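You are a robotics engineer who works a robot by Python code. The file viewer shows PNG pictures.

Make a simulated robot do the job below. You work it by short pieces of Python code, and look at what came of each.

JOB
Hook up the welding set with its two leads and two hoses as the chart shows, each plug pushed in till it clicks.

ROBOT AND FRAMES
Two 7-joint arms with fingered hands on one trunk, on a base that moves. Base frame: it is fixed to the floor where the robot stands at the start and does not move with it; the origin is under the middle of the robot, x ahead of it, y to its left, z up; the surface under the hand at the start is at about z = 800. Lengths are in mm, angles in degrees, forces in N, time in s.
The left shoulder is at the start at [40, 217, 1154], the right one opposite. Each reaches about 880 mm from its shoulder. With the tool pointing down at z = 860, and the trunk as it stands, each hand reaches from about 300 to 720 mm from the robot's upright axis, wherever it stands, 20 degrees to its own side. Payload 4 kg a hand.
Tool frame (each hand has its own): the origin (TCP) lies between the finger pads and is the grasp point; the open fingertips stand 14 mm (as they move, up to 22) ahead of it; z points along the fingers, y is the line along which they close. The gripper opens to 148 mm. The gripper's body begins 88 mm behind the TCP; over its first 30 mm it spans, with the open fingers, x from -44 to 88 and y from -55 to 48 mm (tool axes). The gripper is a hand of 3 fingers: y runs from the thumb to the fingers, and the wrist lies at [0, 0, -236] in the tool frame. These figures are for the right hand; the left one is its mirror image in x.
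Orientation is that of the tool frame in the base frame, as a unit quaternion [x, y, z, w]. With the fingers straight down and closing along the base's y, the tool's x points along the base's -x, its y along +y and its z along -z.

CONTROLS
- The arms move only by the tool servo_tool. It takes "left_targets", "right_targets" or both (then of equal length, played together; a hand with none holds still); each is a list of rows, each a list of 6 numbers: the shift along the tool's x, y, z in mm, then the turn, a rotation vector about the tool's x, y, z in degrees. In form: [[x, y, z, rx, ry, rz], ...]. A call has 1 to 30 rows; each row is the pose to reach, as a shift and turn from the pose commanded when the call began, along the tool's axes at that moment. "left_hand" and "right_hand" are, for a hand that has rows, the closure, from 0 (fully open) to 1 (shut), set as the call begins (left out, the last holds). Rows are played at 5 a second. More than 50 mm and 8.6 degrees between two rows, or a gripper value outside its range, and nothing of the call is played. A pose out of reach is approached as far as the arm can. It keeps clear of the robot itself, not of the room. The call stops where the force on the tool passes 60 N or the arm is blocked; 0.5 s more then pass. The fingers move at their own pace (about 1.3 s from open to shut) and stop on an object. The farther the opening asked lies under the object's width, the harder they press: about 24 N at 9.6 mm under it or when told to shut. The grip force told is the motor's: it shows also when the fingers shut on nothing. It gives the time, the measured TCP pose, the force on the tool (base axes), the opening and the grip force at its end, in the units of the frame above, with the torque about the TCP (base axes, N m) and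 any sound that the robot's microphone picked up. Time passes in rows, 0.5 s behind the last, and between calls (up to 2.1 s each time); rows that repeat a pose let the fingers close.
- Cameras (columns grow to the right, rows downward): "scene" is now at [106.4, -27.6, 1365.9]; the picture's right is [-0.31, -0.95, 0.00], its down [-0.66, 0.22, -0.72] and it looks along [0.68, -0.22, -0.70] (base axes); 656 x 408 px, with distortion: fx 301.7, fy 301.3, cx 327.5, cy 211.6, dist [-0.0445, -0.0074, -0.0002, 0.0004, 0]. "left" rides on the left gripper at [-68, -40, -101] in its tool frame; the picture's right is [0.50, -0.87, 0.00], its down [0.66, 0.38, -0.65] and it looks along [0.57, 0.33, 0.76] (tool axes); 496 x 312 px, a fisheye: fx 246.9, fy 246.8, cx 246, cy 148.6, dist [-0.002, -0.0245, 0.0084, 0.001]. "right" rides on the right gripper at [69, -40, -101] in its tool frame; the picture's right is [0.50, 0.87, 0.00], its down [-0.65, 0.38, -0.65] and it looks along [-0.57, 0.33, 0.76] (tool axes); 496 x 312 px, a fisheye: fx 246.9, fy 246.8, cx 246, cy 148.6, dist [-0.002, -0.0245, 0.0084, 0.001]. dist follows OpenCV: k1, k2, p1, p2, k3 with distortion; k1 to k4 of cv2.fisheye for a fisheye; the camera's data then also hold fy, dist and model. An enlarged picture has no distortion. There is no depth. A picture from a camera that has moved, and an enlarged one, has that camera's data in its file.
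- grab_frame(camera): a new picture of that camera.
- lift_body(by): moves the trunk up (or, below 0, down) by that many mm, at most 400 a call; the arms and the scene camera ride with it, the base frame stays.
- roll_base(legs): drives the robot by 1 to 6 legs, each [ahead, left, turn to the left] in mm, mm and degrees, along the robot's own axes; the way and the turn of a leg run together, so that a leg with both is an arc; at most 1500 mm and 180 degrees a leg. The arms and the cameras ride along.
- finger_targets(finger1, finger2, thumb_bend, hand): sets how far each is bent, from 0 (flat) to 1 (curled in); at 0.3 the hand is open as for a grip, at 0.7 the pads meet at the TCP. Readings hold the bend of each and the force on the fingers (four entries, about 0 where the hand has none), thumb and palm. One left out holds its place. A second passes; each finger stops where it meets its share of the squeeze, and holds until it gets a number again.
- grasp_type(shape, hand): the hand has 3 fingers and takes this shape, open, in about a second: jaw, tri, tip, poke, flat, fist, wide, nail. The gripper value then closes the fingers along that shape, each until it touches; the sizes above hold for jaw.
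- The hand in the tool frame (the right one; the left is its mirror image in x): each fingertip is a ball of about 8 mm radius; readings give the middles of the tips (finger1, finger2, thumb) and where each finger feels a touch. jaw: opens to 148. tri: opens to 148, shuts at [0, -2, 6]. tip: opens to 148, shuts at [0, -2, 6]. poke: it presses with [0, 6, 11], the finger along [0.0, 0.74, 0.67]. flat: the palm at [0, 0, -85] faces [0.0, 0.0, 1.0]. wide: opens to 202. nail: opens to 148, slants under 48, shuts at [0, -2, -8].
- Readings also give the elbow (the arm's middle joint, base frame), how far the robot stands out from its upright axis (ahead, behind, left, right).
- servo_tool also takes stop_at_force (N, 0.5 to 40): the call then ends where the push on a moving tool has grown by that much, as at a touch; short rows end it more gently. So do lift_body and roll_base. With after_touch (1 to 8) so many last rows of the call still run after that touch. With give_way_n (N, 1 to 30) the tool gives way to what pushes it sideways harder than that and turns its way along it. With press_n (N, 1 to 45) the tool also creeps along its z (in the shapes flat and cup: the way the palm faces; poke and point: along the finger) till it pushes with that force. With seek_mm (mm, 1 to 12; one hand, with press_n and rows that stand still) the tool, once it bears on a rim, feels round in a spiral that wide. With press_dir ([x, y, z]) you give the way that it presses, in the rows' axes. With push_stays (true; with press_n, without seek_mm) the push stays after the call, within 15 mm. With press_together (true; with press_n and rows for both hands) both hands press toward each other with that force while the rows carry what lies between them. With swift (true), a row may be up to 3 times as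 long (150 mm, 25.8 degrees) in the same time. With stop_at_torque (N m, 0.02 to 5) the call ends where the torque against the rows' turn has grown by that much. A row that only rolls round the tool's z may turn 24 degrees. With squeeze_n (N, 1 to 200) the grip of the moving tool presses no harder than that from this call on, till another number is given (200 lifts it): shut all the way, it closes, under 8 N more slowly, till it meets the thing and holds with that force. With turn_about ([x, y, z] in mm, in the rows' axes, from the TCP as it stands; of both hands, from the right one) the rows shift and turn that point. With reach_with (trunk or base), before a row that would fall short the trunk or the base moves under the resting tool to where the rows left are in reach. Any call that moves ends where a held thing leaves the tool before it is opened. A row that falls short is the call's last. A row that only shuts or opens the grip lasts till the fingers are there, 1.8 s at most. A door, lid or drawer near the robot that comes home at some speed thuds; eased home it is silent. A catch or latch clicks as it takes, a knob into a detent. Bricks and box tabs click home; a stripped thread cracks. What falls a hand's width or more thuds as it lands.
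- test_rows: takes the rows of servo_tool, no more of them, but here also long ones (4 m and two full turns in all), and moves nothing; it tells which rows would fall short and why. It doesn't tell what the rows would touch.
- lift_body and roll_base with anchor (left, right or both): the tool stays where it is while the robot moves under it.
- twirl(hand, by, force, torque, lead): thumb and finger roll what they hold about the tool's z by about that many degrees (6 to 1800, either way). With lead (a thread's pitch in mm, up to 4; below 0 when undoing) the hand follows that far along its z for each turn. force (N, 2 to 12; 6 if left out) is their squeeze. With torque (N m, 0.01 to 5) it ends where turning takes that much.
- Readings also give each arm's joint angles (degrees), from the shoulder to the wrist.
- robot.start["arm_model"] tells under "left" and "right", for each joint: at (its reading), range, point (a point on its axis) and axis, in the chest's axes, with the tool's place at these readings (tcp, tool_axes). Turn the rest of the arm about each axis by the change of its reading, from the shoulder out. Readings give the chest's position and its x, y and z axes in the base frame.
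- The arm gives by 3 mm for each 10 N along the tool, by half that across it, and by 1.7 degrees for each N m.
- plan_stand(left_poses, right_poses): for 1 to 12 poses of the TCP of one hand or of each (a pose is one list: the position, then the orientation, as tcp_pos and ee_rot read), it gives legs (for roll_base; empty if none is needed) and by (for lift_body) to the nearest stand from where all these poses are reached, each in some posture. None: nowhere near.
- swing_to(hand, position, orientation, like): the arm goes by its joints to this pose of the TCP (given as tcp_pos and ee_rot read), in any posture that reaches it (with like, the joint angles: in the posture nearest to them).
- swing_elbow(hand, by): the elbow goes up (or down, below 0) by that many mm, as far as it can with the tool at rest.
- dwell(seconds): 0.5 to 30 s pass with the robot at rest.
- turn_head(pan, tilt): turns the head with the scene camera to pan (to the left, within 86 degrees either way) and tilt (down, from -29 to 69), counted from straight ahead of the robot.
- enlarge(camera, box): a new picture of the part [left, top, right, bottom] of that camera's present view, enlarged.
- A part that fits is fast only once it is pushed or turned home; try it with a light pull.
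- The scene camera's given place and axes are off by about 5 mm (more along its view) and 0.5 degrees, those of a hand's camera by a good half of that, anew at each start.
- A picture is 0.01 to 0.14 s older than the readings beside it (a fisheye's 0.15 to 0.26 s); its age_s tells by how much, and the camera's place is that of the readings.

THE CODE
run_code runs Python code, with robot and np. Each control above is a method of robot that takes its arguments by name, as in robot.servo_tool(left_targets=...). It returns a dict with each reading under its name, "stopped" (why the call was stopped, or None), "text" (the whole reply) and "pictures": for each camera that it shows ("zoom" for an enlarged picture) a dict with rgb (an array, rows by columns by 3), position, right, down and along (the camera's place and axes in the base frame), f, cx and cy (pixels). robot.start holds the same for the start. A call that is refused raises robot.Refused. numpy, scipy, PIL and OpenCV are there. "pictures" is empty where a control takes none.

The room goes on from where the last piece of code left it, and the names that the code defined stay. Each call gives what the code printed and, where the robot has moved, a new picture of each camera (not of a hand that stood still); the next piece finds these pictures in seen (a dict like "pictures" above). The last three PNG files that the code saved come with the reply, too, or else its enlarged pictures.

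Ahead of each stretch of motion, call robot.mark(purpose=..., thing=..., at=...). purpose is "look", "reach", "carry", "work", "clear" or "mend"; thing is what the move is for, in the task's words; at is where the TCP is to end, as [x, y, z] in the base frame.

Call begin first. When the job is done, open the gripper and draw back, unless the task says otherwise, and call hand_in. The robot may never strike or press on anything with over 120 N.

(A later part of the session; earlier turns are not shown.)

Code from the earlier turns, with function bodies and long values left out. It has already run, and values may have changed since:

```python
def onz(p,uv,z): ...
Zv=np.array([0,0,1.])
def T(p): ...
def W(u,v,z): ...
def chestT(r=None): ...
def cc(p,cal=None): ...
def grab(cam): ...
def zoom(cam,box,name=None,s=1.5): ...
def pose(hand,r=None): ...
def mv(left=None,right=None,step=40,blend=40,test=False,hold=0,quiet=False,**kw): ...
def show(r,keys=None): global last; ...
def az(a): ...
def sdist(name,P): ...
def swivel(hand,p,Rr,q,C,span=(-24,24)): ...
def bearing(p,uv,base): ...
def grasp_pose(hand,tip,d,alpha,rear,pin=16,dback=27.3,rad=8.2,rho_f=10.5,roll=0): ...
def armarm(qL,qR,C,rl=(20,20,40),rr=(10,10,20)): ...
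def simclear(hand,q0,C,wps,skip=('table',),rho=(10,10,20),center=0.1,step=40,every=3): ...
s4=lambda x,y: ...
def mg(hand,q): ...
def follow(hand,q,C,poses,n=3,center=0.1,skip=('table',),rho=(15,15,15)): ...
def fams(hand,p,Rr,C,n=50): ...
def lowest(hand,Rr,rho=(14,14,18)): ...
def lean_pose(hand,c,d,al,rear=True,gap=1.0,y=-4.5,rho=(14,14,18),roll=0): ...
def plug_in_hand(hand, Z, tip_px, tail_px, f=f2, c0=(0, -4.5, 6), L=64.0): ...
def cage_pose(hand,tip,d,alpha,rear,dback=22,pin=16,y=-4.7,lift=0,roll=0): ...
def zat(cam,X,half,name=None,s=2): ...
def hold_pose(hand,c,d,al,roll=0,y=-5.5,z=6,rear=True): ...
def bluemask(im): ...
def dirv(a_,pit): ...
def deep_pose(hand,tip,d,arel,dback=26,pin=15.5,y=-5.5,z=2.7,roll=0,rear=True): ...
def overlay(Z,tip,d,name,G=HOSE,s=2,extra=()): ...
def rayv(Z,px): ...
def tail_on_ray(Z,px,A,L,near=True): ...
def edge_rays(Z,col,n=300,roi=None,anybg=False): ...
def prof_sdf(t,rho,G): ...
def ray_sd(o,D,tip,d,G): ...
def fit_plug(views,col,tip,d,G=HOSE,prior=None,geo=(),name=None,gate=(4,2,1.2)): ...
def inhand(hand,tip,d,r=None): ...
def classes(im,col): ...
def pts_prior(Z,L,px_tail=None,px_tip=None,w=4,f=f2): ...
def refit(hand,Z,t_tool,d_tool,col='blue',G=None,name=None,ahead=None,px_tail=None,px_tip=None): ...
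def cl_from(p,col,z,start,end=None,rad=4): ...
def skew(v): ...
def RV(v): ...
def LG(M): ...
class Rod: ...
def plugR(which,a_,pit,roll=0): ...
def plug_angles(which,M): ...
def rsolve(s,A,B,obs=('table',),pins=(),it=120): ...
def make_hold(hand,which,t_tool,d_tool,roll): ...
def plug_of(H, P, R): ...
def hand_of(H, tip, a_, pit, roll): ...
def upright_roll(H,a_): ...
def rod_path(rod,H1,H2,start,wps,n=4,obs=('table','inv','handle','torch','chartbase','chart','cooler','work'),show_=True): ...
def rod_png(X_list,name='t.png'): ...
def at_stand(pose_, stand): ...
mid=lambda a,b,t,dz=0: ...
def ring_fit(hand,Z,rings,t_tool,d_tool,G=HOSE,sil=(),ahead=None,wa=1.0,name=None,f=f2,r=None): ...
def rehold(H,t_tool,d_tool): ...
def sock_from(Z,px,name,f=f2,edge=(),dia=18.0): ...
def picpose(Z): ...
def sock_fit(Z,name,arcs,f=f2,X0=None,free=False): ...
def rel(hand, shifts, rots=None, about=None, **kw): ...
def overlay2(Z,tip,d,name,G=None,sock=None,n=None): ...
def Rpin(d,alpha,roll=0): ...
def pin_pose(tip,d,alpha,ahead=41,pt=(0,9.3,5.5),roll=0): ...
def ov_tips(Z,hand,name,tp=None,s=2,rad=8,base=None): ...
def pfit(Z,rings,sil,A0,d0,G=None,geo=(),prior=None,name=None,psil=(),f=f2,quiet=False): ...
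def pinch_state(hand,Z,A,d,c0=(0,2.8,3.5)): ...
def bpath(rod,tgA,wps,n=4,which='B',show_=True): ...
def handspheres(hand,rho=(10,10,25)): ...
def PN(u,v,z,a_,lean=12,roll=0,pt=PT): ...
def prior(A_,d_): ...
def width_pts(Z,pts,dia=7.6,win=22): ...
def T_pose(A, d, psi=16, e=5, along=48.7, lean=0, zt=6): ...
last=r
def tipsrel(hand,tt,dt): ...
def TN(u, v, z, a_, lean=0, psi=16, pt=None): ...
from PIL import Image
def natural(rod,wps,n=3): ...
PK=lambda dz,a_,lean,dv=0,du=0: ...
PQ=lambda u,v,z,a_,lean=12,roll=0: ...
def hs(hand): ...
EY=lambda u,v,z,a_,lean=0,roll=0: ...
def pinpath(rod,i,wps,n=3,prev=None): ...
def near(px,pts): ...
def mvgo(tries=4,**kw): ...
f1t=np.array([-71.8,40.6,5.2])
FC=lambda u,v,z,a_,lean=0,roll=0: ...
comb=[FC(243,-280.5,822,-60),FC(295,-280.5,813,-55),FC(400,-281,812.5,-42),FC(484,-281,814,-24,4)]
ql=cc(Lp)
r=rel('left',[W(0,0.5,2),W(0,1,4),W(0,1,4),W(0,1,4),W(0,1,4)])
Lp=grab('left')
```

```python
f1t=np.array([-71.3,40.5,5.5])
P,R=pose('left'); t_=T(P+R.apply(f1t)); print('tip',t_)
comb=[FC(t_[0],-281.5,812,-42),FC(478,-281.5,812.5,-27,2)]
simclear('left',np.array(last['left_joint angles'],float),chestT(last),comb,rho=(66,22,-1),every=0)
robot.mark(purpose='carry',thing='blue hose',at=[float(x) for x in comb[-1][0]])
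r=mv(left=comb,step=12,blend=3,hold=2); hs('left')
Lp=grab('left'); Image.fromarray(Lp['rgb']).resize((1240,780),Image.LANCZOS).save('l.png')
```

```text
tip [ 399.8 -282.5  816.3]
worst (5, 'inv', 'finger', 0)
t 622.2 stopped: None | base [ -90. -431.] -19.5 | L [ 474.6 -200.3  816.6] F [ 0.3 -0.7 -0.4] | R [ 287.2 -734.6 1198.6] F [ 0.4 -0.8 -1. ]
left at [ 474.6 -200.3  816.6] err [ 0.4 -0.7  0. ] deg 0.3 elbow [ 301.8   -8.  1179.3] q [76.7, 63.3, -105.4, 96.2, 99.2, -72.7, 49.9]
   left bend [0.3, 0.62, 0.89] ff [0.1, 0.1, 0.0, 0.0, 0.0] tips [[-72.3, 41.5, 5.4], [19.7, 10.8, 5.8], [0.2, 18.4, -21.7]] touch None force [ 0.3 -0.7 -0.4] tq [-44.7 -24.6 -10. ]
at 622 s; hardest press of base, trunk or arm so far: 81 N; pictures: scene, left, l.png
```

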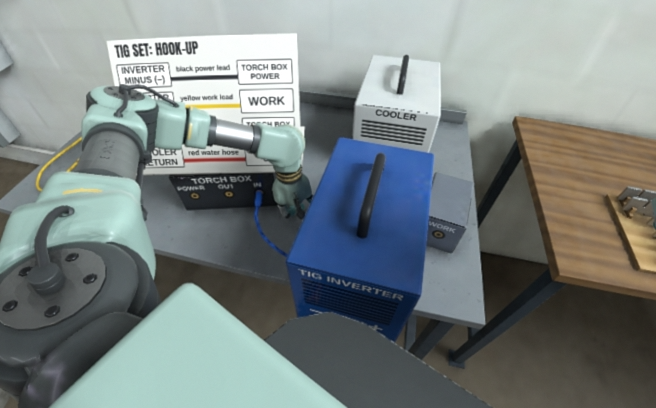

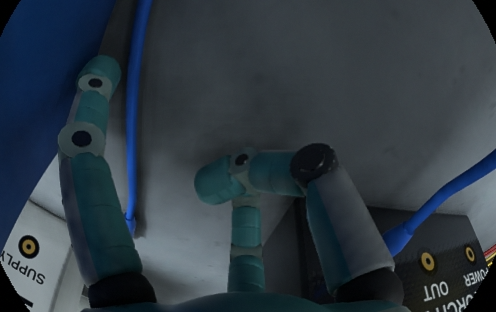

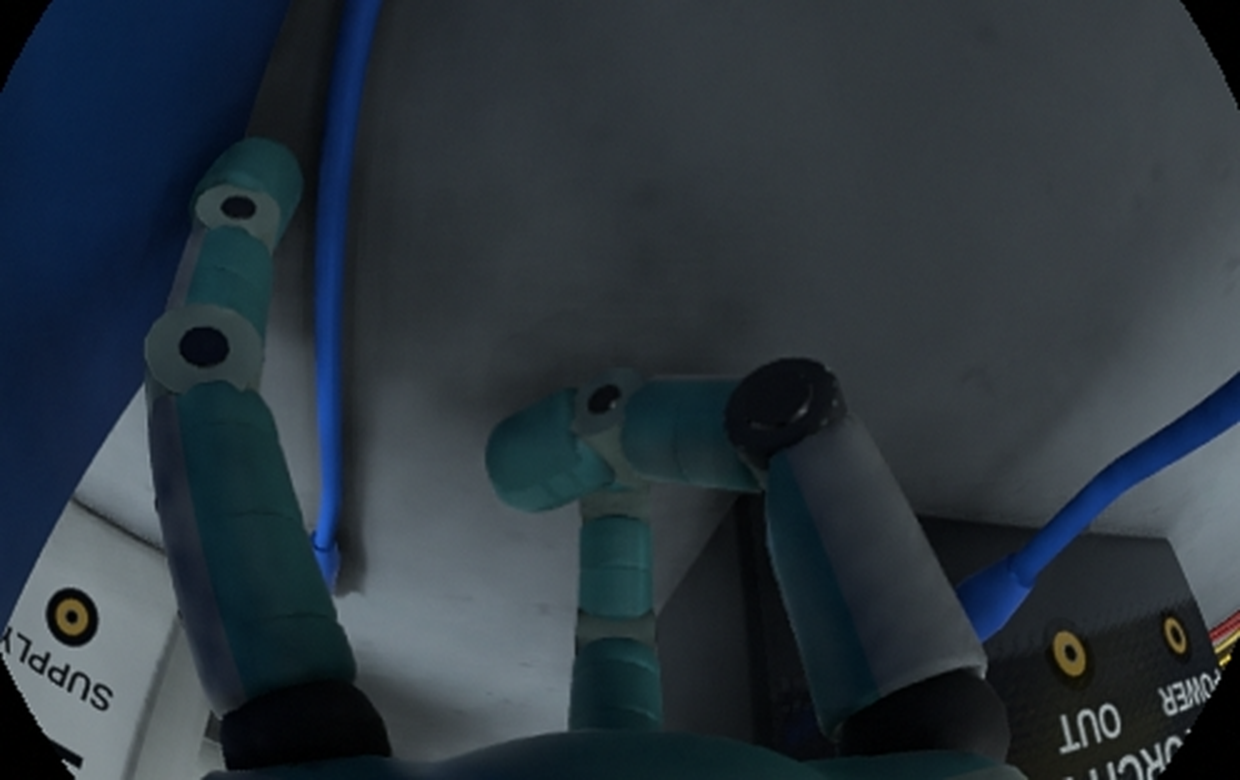

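```python
Z=zoom('left',[90,180,170,260],'z.png',2)
ql=cc(Lp)
for p in [(362,5),(338,150),(328,300),(328,420),(330,500),(324,548),(327,588)]:
    print(p,[T(onz(ql,np.array(p)/2.5,z)).round() for z in (806,810,820)])
Zs=zoom('scene',[230,120,350,280],'s.png',1.5)
```

```text
(362, 5) [array([ 441., -278.,  806.]), array([ 439., -277.,  810.]), array([ 436., -274.,  820.])]
(338, 150) [array([ 471., -271.,  806.]), array([ 468., -270.,  810.]), array([ 462., -268.,  820.])]
(328, 300) [array([ 509., -262.,  806.]), array([ 505., -261.,  810.]), array([ 496., -259.,  820.])]
(328, 420) [array([ 552., -251.,  806.]), array([ 546., -251.,  810.]), array([ 533., -250.,  820.])]
(330, 500) [array([ 593., -242.,  806.]), array([ 586., -242.,  810.]), array([ 569., -242.,  820.])]
(324, 548) [array([ 630., -237.,  806.]), array([ 622., -237.,  810.]), array([ 601., -238.,  820.])]
(327, 588) [array([ 667., -229.,  806.]), array([ 658., -230.,  810.]), array([ 634., -231.,  820.])]
at 622 s; hardest press of base, trunk or arm so far: 81 N; pictures: z.png, s.png
```

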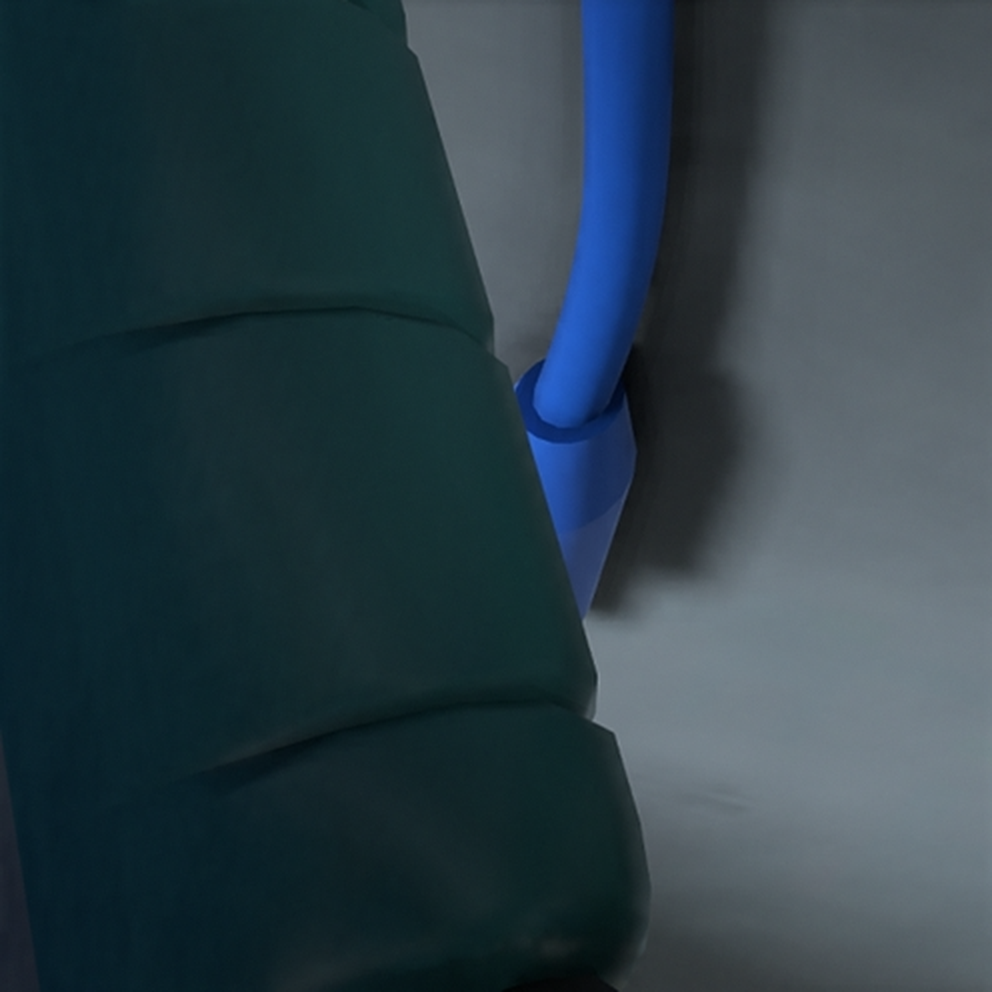

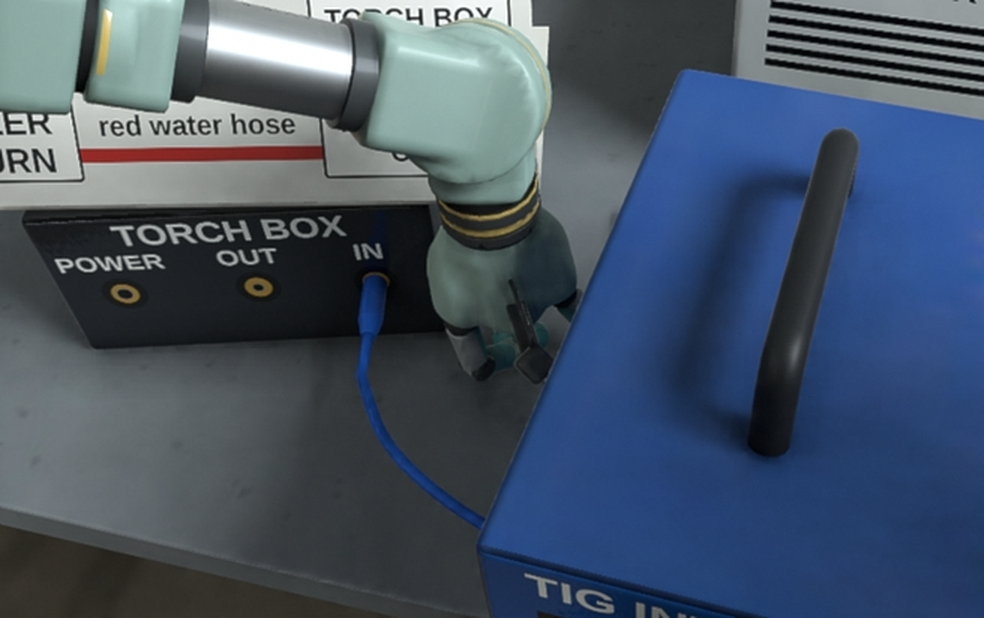

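```python
C=chestT(last); q0=np.array(last['left_joint angles'],float)
up1=[PN(470,-200,880,-22,10)]
q1=simclear('left',q0,C,up1,rho=(66,22,-1),every=0)
over=[PN(482,-218,1015,-16,14),PN(530,-240,1042,-16,14),PN(596,-272,1036,-16,14),PN(645,-272,985,-10,12),PN(648,-252,900,-4,12),PN(645,-240,850,0,12)]
q2=simclear('left',q1,C,over,rho=(24,24,-1),every=2)
q3=simclear('left',q2,C,[PN(645,-235,810,3,12)],rho=(24,24,-1),every=1)
q4=simclear('left',q3,C,[PN(650,-250,850,0,12),PN(660,-330,863,-10,14),PN(684,-345,863,-8,14)],rho=(16,16,-1),every=2)
```

```text
worst (3, 'chartbase', 'finger', 1)
0 tcp [ 468. -201.  902.] err 0 q [  85.   72. -103.  111.   96.  -78.   64.] mg 33 elb [ 272.   32. 1215.] [(3, 'chart', 'finger'), (5, 'chartbase', 'finger')]
2 tcp [ 475. -212.  980.] err 0 q [  95.   72. -101.  115.  106.  -89.   73.] mg 29 elb [ 270.   34. 1240.] [(24, 'inv', 'finger'), (35, 'chart', 'finger')]
4 tcp [ 518. -235. 1037.] err 0 q [101.  66. -99. 106. 114. -96.  74.] mg 38 elb [ 297.    5. 1262.] [(14, 'inv', 'finger'), (36, 'chart', 'finger')]
6 tcp [ 588. -266. 1033.] err 0 q [ 98.  55. -97.  87. 114. -94.  65.] mg 50 elb [ 339.  -52. 1262.] [(30, 'chart', 'finger'), (35, 'inv', 'thumb')]
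8 tcp [ 638. -268.  976.] err 0 q [ 91.  47. -97.  69. 112. -88.  59.] mg 50 elb [ 363.  -98. 1233.] [(25, 'inv', 'cam'), (38, 'chart', 'body')]
10 tcp [ 643. -251.  899.] err 0 q [ 83.  46. -98.  64. 106. -79.  59.] mg 49 elb [ 363. -105. 1195.] [(26, 'chart', 'body'), (27, 'chartbase', 'finger')]
12 tcp [ 641. -240.  853.] err 0 q [ 78.  45. -98.  60. 103. -73.  60.] mg 49 elb [ 361. -109. 1171.] [(12, 'chart', 'wrist'), (19, 'chartbase', 'finger')]
worst (3, 'chart', 'finger', 0)
0 tcp [ 641. -237.  831.] err 0 q [ 76.  44. -98.  58. 102. -70.  59.] mg 49 elb [ 361. -116. 1159.] [(5, 'chart', 'fore'), (13, 'chartbase', 'body')]
1 tcp [ 641. -235.  813.] err 0 q [ 74.  42. -98.  55. 101. -68.  59.] mg 49 elb [ 361. -122. 1149.] [(-3, 'chart', 'fore'), (11, 'chartbase', 'body')]
worst (-3, 'chart', 'fore', 1)
0 tcp [ 644. -242.  831.] err 0 q [ 76.  43. -98.  57. 102. -71.  59.] mg 49 elb [ 363. -121. 1158.] [(6, 'chart', 'fore'), (18, 'chartbase', 'body')]
2 tcp [ 656. -308.  862.] err 0 q [ 79.  37. -97.  56. 103. -73.  56.] mg 50 elb [ 376. -156. 1170.] [(28, 'inv', 'fore'), (38, 'cooler', 'finger')]
4 tcp [ 680. -344.  866.] err 0 q [ 78.  28. -95.  41. 105. -74.  49.] mg 39 elb [ 383. -213. 1164.] [(7, 'cooler', 'finger'), (37, 'inv', 'fore')]
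worst (6, 'chart', 'fore', 0)
at 622 s; hardest press of base, trunk or arm so far: 81 N; pictures: none, as the robot has not moved
```

```python
up1=[PN(455,-200,850,-24,6),PN(455,-203,890,-22,10)]
q1=simclear('left',q0,C,up1,rho=(66,22,-1),every=0)
over=[PN(478,-218,1015,-16,14),PN(530,-240,1042,-16,14),PN(596,-272,1036,-16,14),PN(645,-272,985,-10,12),PN(646,-252,900,-4,12,2),PN(644,-240,850,0,12,5)]
q2=simclear('left',q1,C,over,rho=(24,24,-1),every=0)
q3=simclear('left',q2,C,[PN(645,-235,814,2,12,6)],rho=(24,24,-1),every=1)
print(T(PN(644,-240,850,0,12,5)[1].apply([0,0,-100])))
```

```text
worst (5, 'inv', 'finger', 2)
worst (13, 'inv', 'finger', 4)
0 tcp [ 641. -235.  817.] err 0 q [  75.   40. -100.   55.   99.  -73.   63.] mg 47 elb [ 367. -137. 1152.] [(14, 'chart', 'fore'), (22, 'chartbase', 'body')]
worst (14, 'chart', 'fore', 0)
[-20.8  -8.5  97.4]
at 622 s; hardest press of base, trunk or arm so far: 81 N; pictures: none, as the robot has not moved
```

```python
robot.mark(purpose='reach',thing='blue hose plug',at=[float(x) for x in over[-1][0]])
r=mv(left=up1,step=30,blend=15)
r=robot.finger_targets(finger1=0.62,hand='left'); show(r); hs('left')
r=mv(left=over,step=42,blend=25); hs('left')
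Lp=grab('left'); Image.fromarray(Lp['rgb']).resize((1240,780),Image.LANCZOS).save('l.png')
Z=zoom('left',[150,60,300,210],'z.png',2)
```

```text
t 623.8 stopped: None | base [ -90. -431.] -19.5 | L [ 453.4 -200.7  895. ] F [-1.  -0.5  0.3] | R [ 287.  -734.5 1198.6] F [-0.5 -0.2  0. ]
left at [ 453.4 -200.7  895. ] err [1.8 0.9 2.1] deg 0.1 elbow [ 264.1   34.4 1217.8] q [83.5, 73.1, -103.6, 114.1, 94.1, -76.8, 64.9]
t 625.2 stopped: None | base [ -90. -431.] -19.5 | L [ 453.5 -200.8  894.9] F [-1.5 -0.4  0.8] | R [ 287.1 -734.6 1198.6] F [ 0.5 -0.3 -0.1]
   left bend [0.59, 0.62, 0.88] ff [0.0, 0.0, 0.1, 0.0, 0.0] tips [[-23.9, 14.0, 8.2], [19.7, 10.8, 5.8], [0.3, 19.2, -22.8]] touch None force [-1.5 -0.4  0.8] tq [ 38.1  12.  -10. ]
t 628.5 stopped: None | base [ -90. -431.] -19.5 | L [ 638.9 -238.5  851.7] F [ 0.2 -0.3 -0.1] | R [ 286.8 -734.8 1198.6] F [0.7 1.  0. ]
left at [ 638.9 -238.5  851.7] err [-1.4  1.7 -1.1] deg 0.3 elbow [ 364.3 -113.9 1179.6] q [79.6, 43.9, -101.1, 62.9, 99.8, -75.7, 64.7]
   left bend [0.62, 0.62, 0.9] ff [0.0, 0.0, 0.1, 0.1, 0.0] tips [[-20.2, 10.4, 6.5], [19.7, 10.8, 5.8], [0.0, 19.0, -21.6]] touch None force [ 0.2 -0.3 -0.1] tq [31.6 -0.5  0. ]
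at 629 s; hardest press of base, trunk or arm so far: 81 N; pictures: scene, left, l.png, z.png
```

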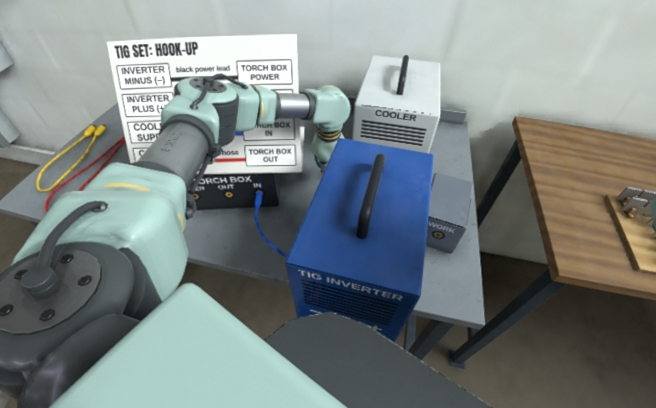

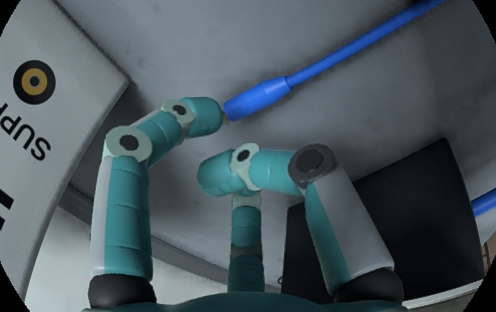

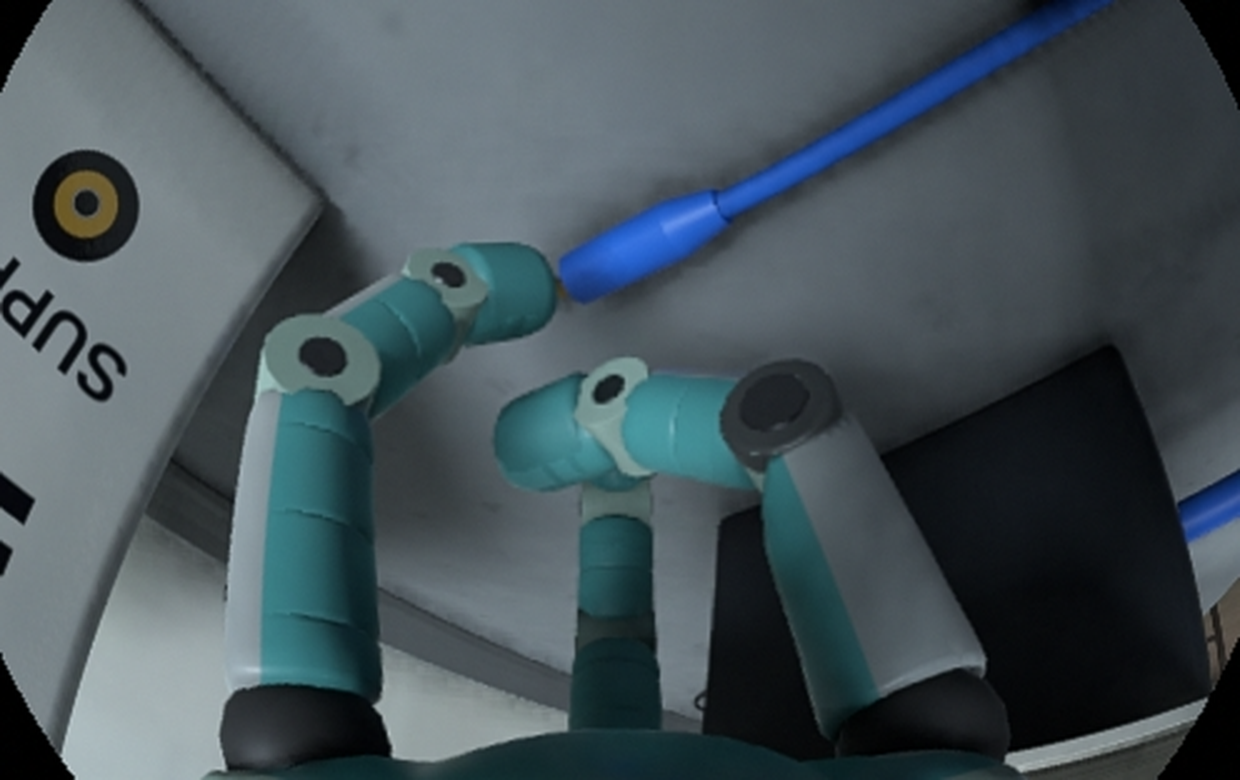

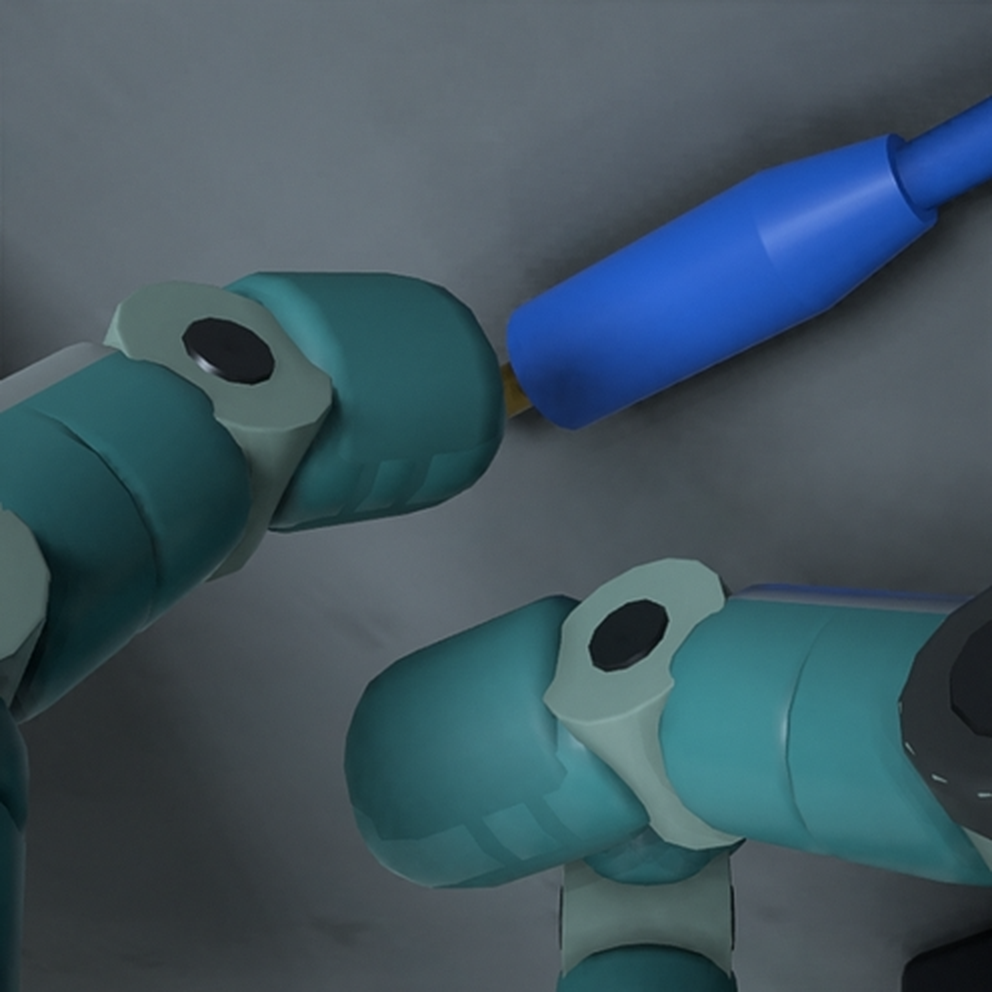

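```python
pri=lambda A,d:[(T(A-d*32)[2]-810)*0.7,(d[2]-0.07)*8]
A,d,g=pfit(Z,{'face':[(508,335),(515,375),(540,412),(570,429)],'tail':[(890,140),(893,175),(912,205)]},[(560,284),(700,206),(640,398),(780,328)],W(685,-236,812),az(3),prior=pri,name='o.png')
Zk=zoom('left',[5,52,65,112],'k.png',2)
```

```text
pfit rms 0.21 tip [ 681.1 -230.8  810.8] az 5.3 pitch 1.8 {}
at 629 s; hardest press of base, trunk or arm so far: 81 N; pictures: o.png, k.png
```

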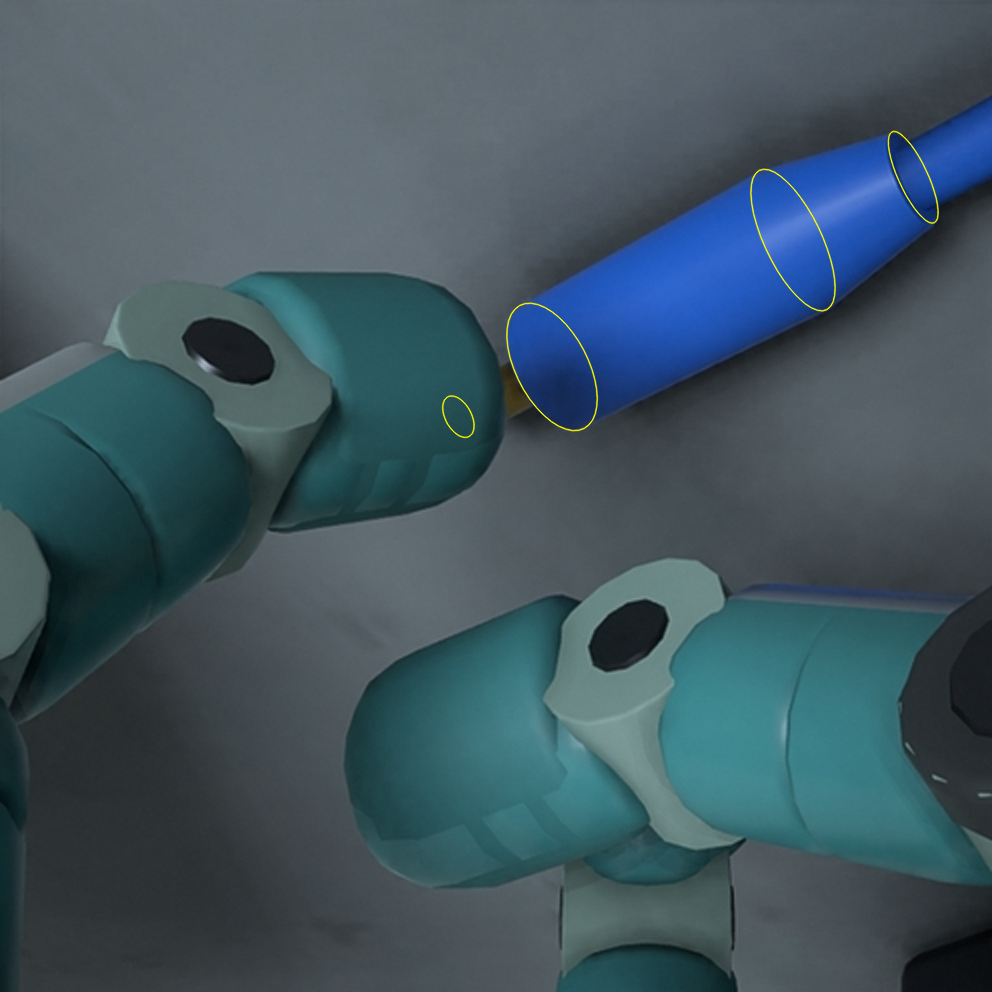

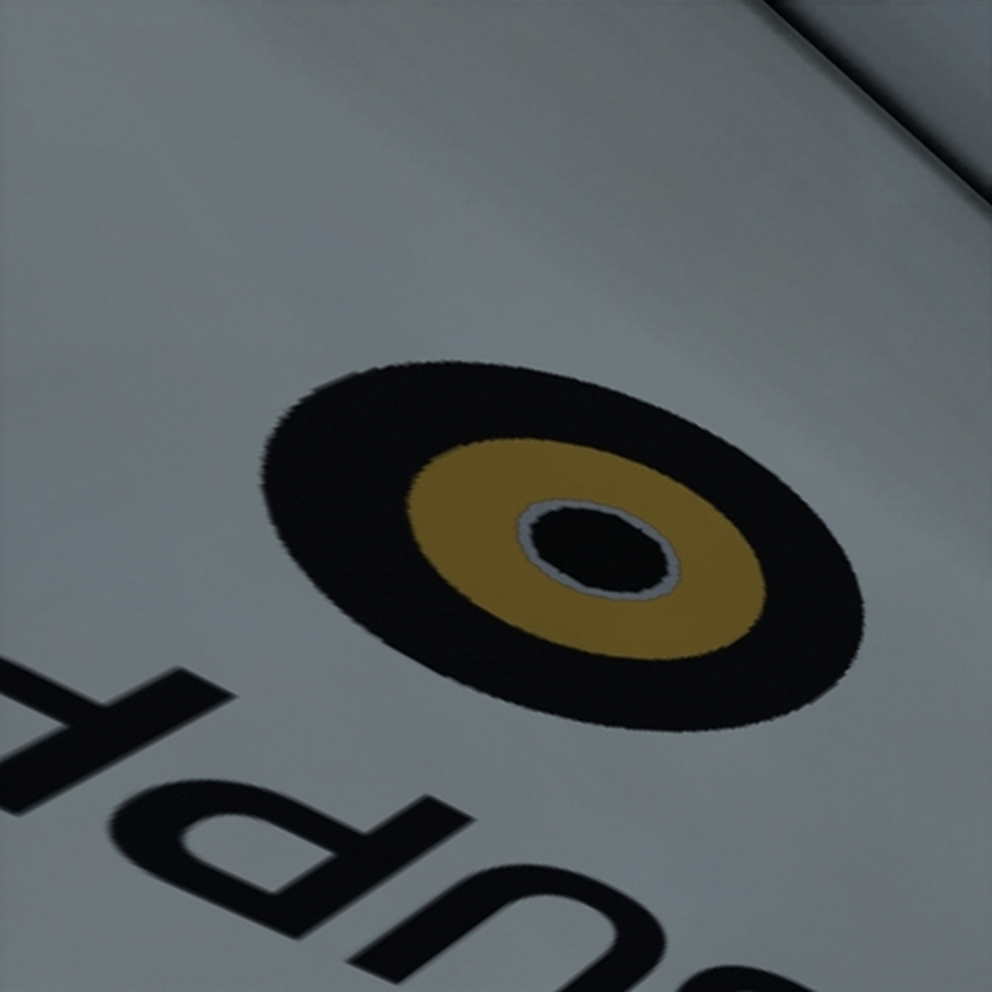

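```python
Ssup=sock_fit(Zk,'SUPPLY',{30.2:[(262,470),(330,382),(450,361),(600,385),(760,470),(863,620),(800,708),(680,731),(500,696),(340,606)],18:[(407,503),(520,438),(660,470),(766,595),(660,660),(500,615)]},free=True)
p0=T(A-d*37); print(p0)
PB=lambda u,v,z,a_,lean=12,roll=0:PN(u,v,z,a_,lean,roll,pt=(0,7.5,6))
w=[PB(p0[0],p0[1],835,4,12,5),PB(p0[0],p0[1],816.5,4,12,5),PB(p0[0]+1,p0[1]-30,814.5,0,12,0),PB(p0[0]+1,p0[1]-25,814,0,12,0)]
simclear('left',np.array(last['left_joint angles'],float),chestT(last),w,rho=(23,23,-1),every=0,step=10)
robot.mark(purpose='reach',thing='blue hose plug',at=[float(x) for x in w[-1][0]])
r=mv(left=w,step=10,blend=3,hold=1); hs('left')
Z=zoom('left',[175,80,305,190],'z.png',2)
```

```text
socket [ 722.3 -344.1  861.4] rms 0.21
[ 644.2 -234.2  809.6]
worst (15, 'chart', 'fore', 6)
t 631.7 stopped: None | base [ -90. -431.] -19.5 | L [ 637.5 -259.1  818.6] F [ 0.1 -0.3 -0.2] | R [ 287.  -734.9 1198.6] F [0.3 0.5 0.7]
left at [ 637.5 -259.1  818.6] err [0.9 0.2 0.3] deg 0.4 elbow [ 362.3 -123.6 1154.8] q [74.8, 42.2, -98.3, 59.5, 99.5, -69.6, 61.5]
   left bend [0.62, 0.62, 0.91] ff [0.1, 0.1, 0.0, 0.1, 0.1] tips [[-20.2, 10.4, 6.5], [19.7, 10.8, 5.8], [0.4, 18.7, -18.2]] touch None force [ 0.1 -0.3 -0.2] tq [22.1 -3.5  0. ]
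at 632 s; hardest press of base, trunk or arm so far: 81 N; pictures: scene, left, z.png
```

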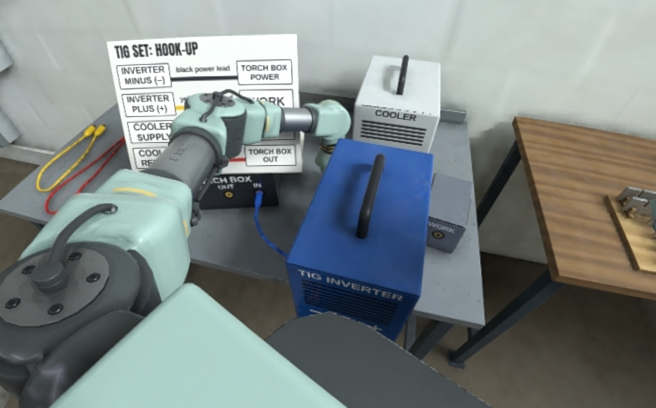

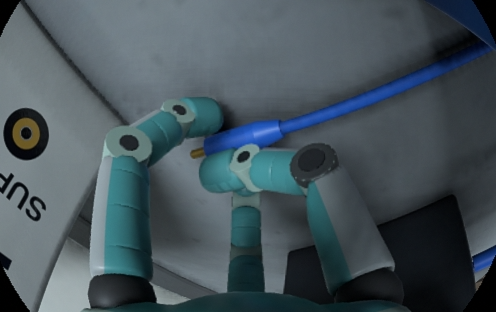

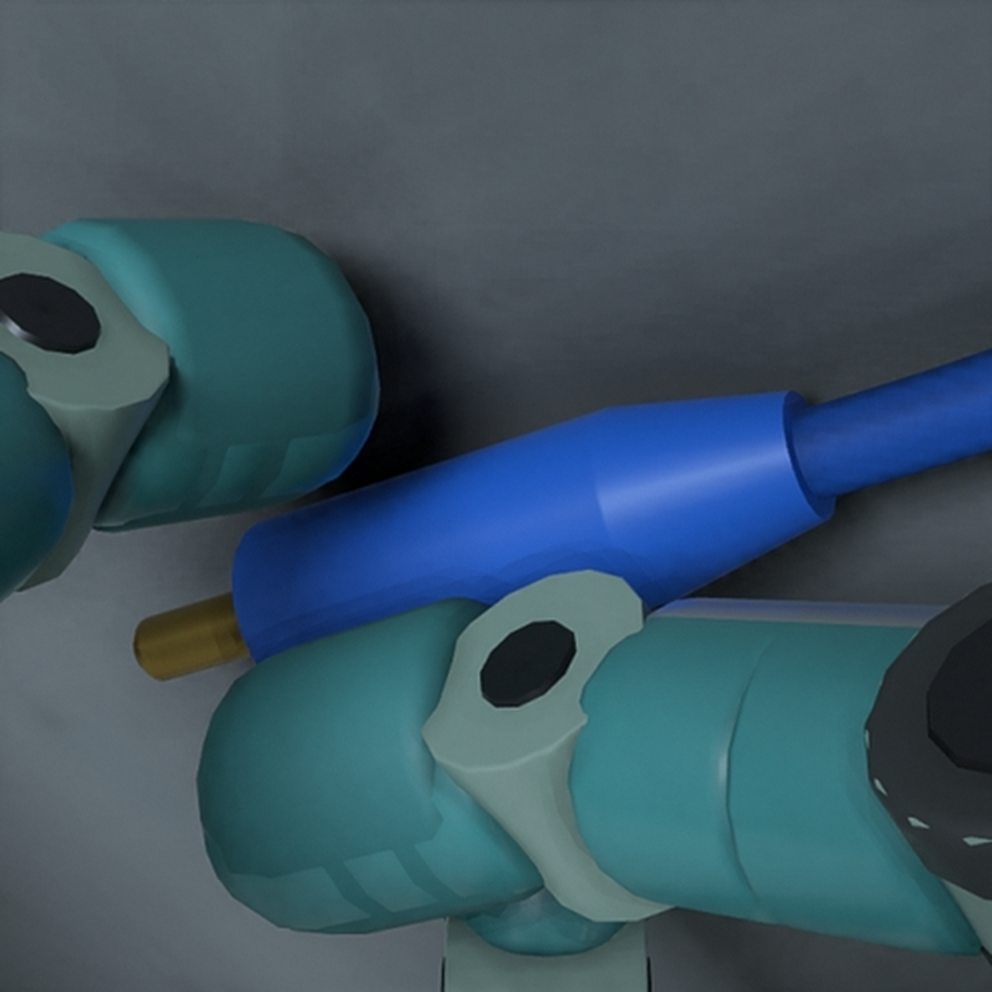

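```python
A,d,g=pfit(Z,{'tip':[(134,640),(139,665),(155,680)],'face':[(240,540),(232,580),(240,630),(255,660)],'tail':[(784,400),(786,450),(805,495),(822,515)]},[(330,496),(450,459),(570,421)],W(682,-262,811),az(-3),prior=pri,psil=[(200,602),(220,664)],name='o.png')
pinch_state('left',Z,A,d,c0=(0,7.5,6))
```

```text
pfit rms 0.10 tip [ 682.7 -256.2  811.7] az -2.7 pitch 3.3 {}
  in hand: tip [ 4.4 43.1 15.8] a_rel 8.6 yaw -2.9 ahead 36.4 pivot [ 6.2  7.2 10.4]
at 632 s; hardest press of base, trunk or arm so far: 81 N; pictures: o.png
```

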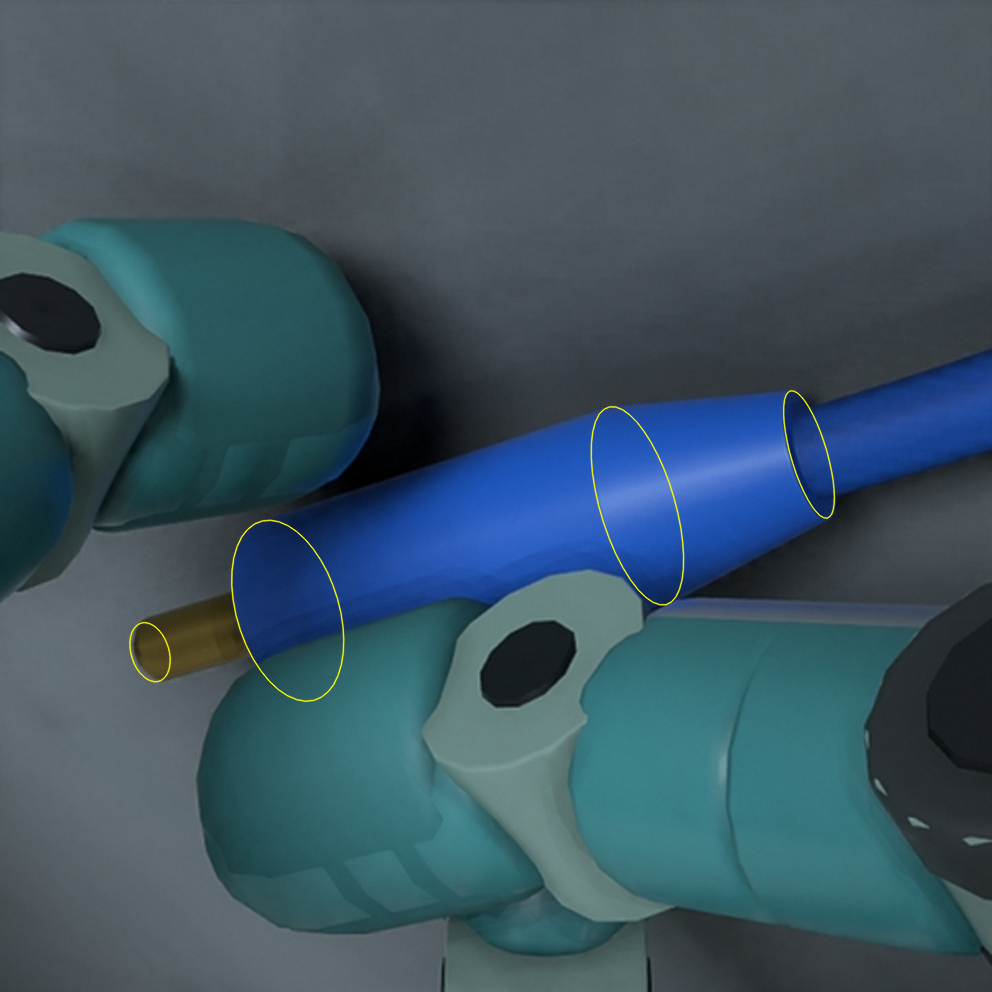

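```python
robot.mark(purpose='reach',thing='blue hose plug',at=[float(x) for x in pose('left')[0]-3*Zv])
r=rel('left',[W(0.5,0.5,-2),W(0.5,1,-3.5),W(0.5,1,-5),W(0.5,1,-6.5),W(0.5,1,-8)],stop_at_force=2.5)
P,R=pose('left'); print([T(P+R.apply(t)) for t in last['left_fingertips']])
```

```text
moved [ 0.2  0.1 -5.1] | stopped in row 5 (left hand): the force on the tool changed by as much as was asked; the commanded pose now lies on the row's line, as far along as the tool got | heard None | F [-0.1  0.8  2.1]
   left bend [0.62, 0.62, 0.89] ff [1.3, 0.0, 0.1, 0.0, 0.1] tips [[-20.2, 10.4, 6.5], [19.4, 10.9, 6.4], [0.4, 18.7, -16.2]] touch [[-21.9, 6.3, 14.9], None, None] force [-0.1  0.8  2.1] tq [ -3.    9.5 -10. ]
[array([ 649.3, -279.2,  809.2]), array([ 649.6, -239.6,  809.7]), array([ 652.6, -258.7,  833.3])]
at 633 s; hardest press of base, trunk or arm so far: 81 N; pictures: scene, left
```

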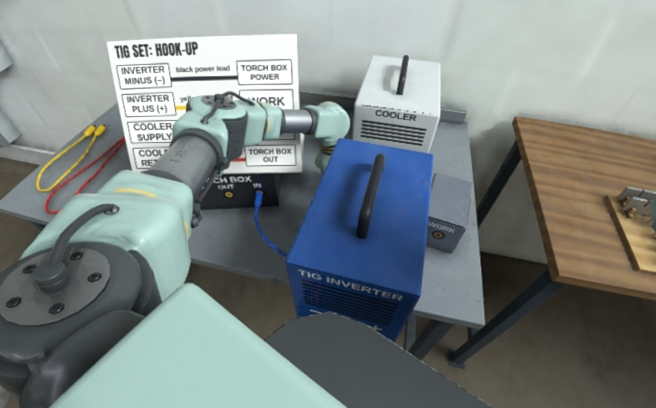

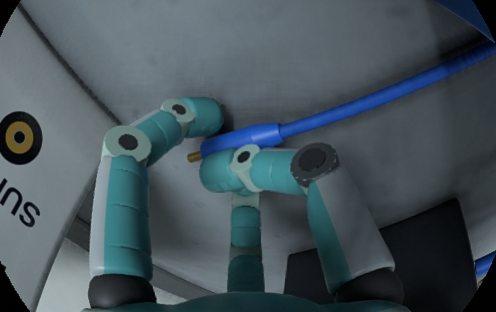

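```python
r=rel('left',[W(0,0.8,1.5),W(0,0.8,1.5)])
r=robot.finger_targets(finger1=0.77,finger2=0.77,hand='left'); show(r); hs('left')
Z=zoom('left',[175,80,305,190],'z.png',2)
```

```text
moved [-0.8  2.3  0.5] | None | heard None | F [ 0.1 -0.1  0.4]
   left bend [0.62, 0.62, 0.88] ff [0.0, 0.1, 0.0, 0.1, 0.1] tips [[-20.1, 12.6, 5.6], [20.1, 10.6, 5.5], [-0.3, 18.9, -20.9]] touch None force [ 0.1 -0.1  0.4] tq [-18.6  25.6  10. ]
t 635.5 stopped: None | base [ -90. -431.] -19.5 | L [ 636.4 -258.7  813.8] F [ 0.4  0.4 -0.7] | R [ 287.  -734.8 1198.6] F [-0.2  0.2  0.5]
   left bend [0.68, 0.68, 0.92] ff [9.5, 9.8, 0.0, 0.0, 0.0] tips [[-12.5, 2.9, 2.8], [13.5, 3.7, 3.3], [-0.4, 17.8, -18.3]] touch [[-7.8, 4.1, 4.3], [8.5, 3.3, 4.1], None] force [ 0.4  0.4 -0.7] tq [ 24.6 -44.7   0. ]
at 636 s; hardest press of base, trunk or arm so far: 81 N; pictures: scene, z.png
```

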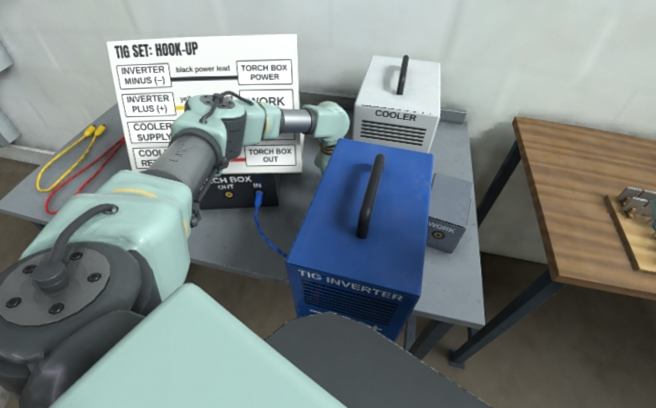

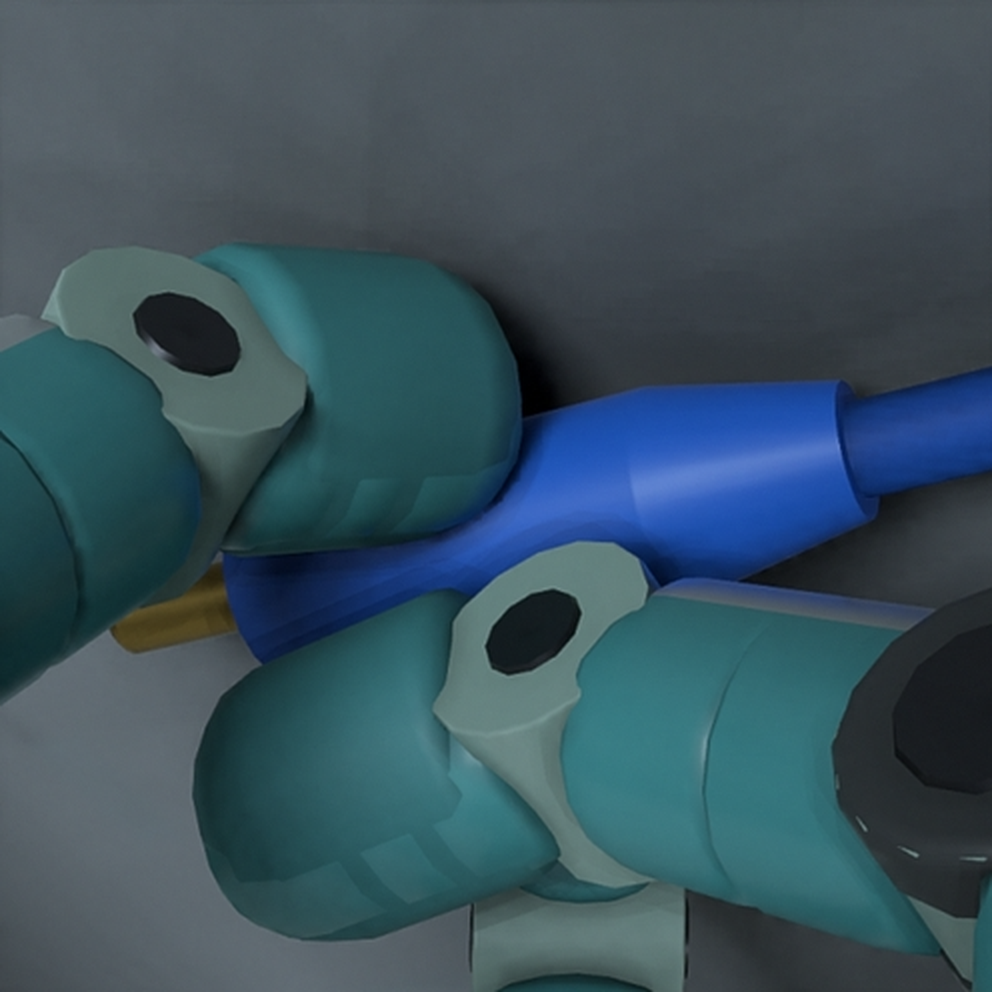

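```python
A,d,g=pfit(Z,{'tip':[(111,628),(118,644),(130,652)],'face':[(224,570),(230,610),(247,645),(262,662)],'tail':[(835,390),(836,440),(852,495),(868,516)]},[(540,415),(580,403),(620,392)],W(680,-260,811),az(-3),prior=lambda A,d:[(pose('left')[1].inv().apply(A-d*36-pose('left')[0])[0]-0.35)*1.0],psil=[(180,642),(220,633)],name='o.png')
tt,dt,s_,pvt=pinch_state('left',Z,A,d,c0=(0.3,3.7,4.2))
PK=lambda u,v,z,a_,lean=12,roll=0:PN(u,v,z,a_,lean,roll,pt=(0.3,3.7,4.2))
w=[PK(644,-262,835,-1,12),PK(655,-290,872,-5,14),PK(668,-328,864,-9,17)]
simclear('left',np.array(last['left_joint angles'],float),chestT(last),w+[PK(687,-333,861,-6,19),PK(692,-345,861,-2,20)],rho=(13,13,-1),every=2,step=20)
```

```text
pfit rms 0.08 tip [ 677.7 -262.5  812.5] az -6.8 pitch 3.1 {}
  in hand: tip [-3.1 38.4  9.8] a_rel 8.6 yaw -6.9 ahead 35.3 pivot [1.2 3.8 4.5]
0 tcp [ 636. -258.  826.] err 0 q [ 75.  42. -98.  59. 100. -70.  60.] mg 49 elb [ 362. -124. 1155.] [(18, 'chart', 'fore'), (25, 'inv', 'fore')]
2 tcp [ 646. -279.  857.] err 0 q [ 78.  41. -97.  60. 101. -73.  60.] mg 50 elb [ 368. -132. 1170.] [(30, 'inv', 'fore'), (39, 'chart', 'fore')]
4 tcp [ 661. -312.  869.] err 0 q [ 79.  38. -97.  58.  99. -72.  58.] mg 50 elb [ 374. -154. 1172.] [(27, 'inv', 'fore'), (34, 'cooler', 'finger')]
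6 tcp [ 684. -338.  864.] err 0 q [ 78.  32. -97.  50.  96. -68.  58.] mg 48 elb [ 379. -189. 1164.] [(11, 'cooler', 'finger'), (25, 'inv', 'fore')]
7 tcp [ 687. -345.  864.] err 0 q [ 78.  30. -97.  49.  95. -68.  61.] mg 47 elb [ 380. -198. 1163.] [(10, 'cooler', 'finger'), (25, 'inv', 'fore')]
worst (10, 'cooler', 'finger', 7)
at 636 s; hardest press of base, trunk or arm so far: 81 N; pictures: o.png
```

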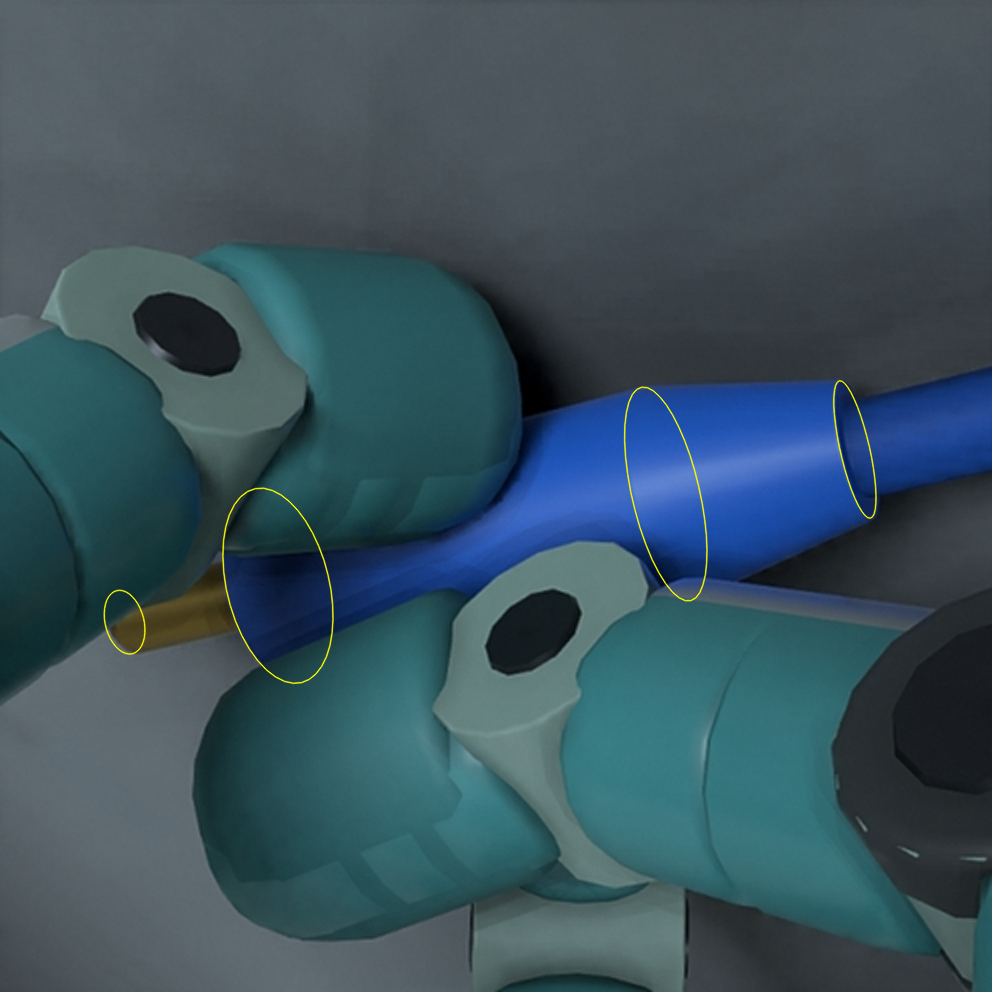

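```python
w=[PK(644,-262,835,-1,12),PK(656,-290,870,-5,14),PK(672,-330,863,-10,17)]
robot.mark(purpose='carry',thing='blue hose plug',at=[float(x) for x in w[-1][0]])
r=mvgo(left=w,step=10,blend=12,hold=2); hs('left')
Z=zoom('left',[140,70,300,230],'z.png',2)
```

```text
left at [ 667.3 -328.5  867.6] err [-0.   1.   1.7] deg 0.4 elbow [ 372.8 -159.3 1169.6] q [78.3, 36.8, -94.7, 57.7, 98.0, -71.0, 54.8]
t 638.6 stopped: None | base [ -90. -431.] -19.5 | L [ 667.3 -328.5  867.6] F [-2.8  1.2 -0.8] | R [ 286.9 -734.9 1198.6] F [ 0.2  0.4 -0.4]
   left bend [0.69, 0.69, 0.9] ff [9.5, 9.9, 0.0, 0.1, 0.0] tips [[-13.9, 2.1, 3.5], [11.9, 2.5, 3.0], [0.7, 18.4, -19.9]] touch [[-8.5, 2.7, 3.4], [7.6, 2.2, 4.5], None] force [-2.8  1.2 -0.8] tq [-10.1 -34.6 -10. ]
at 639 s; hardest press of base, trunk or arm so far: 81 N; pictures: scene, left, z.png
```

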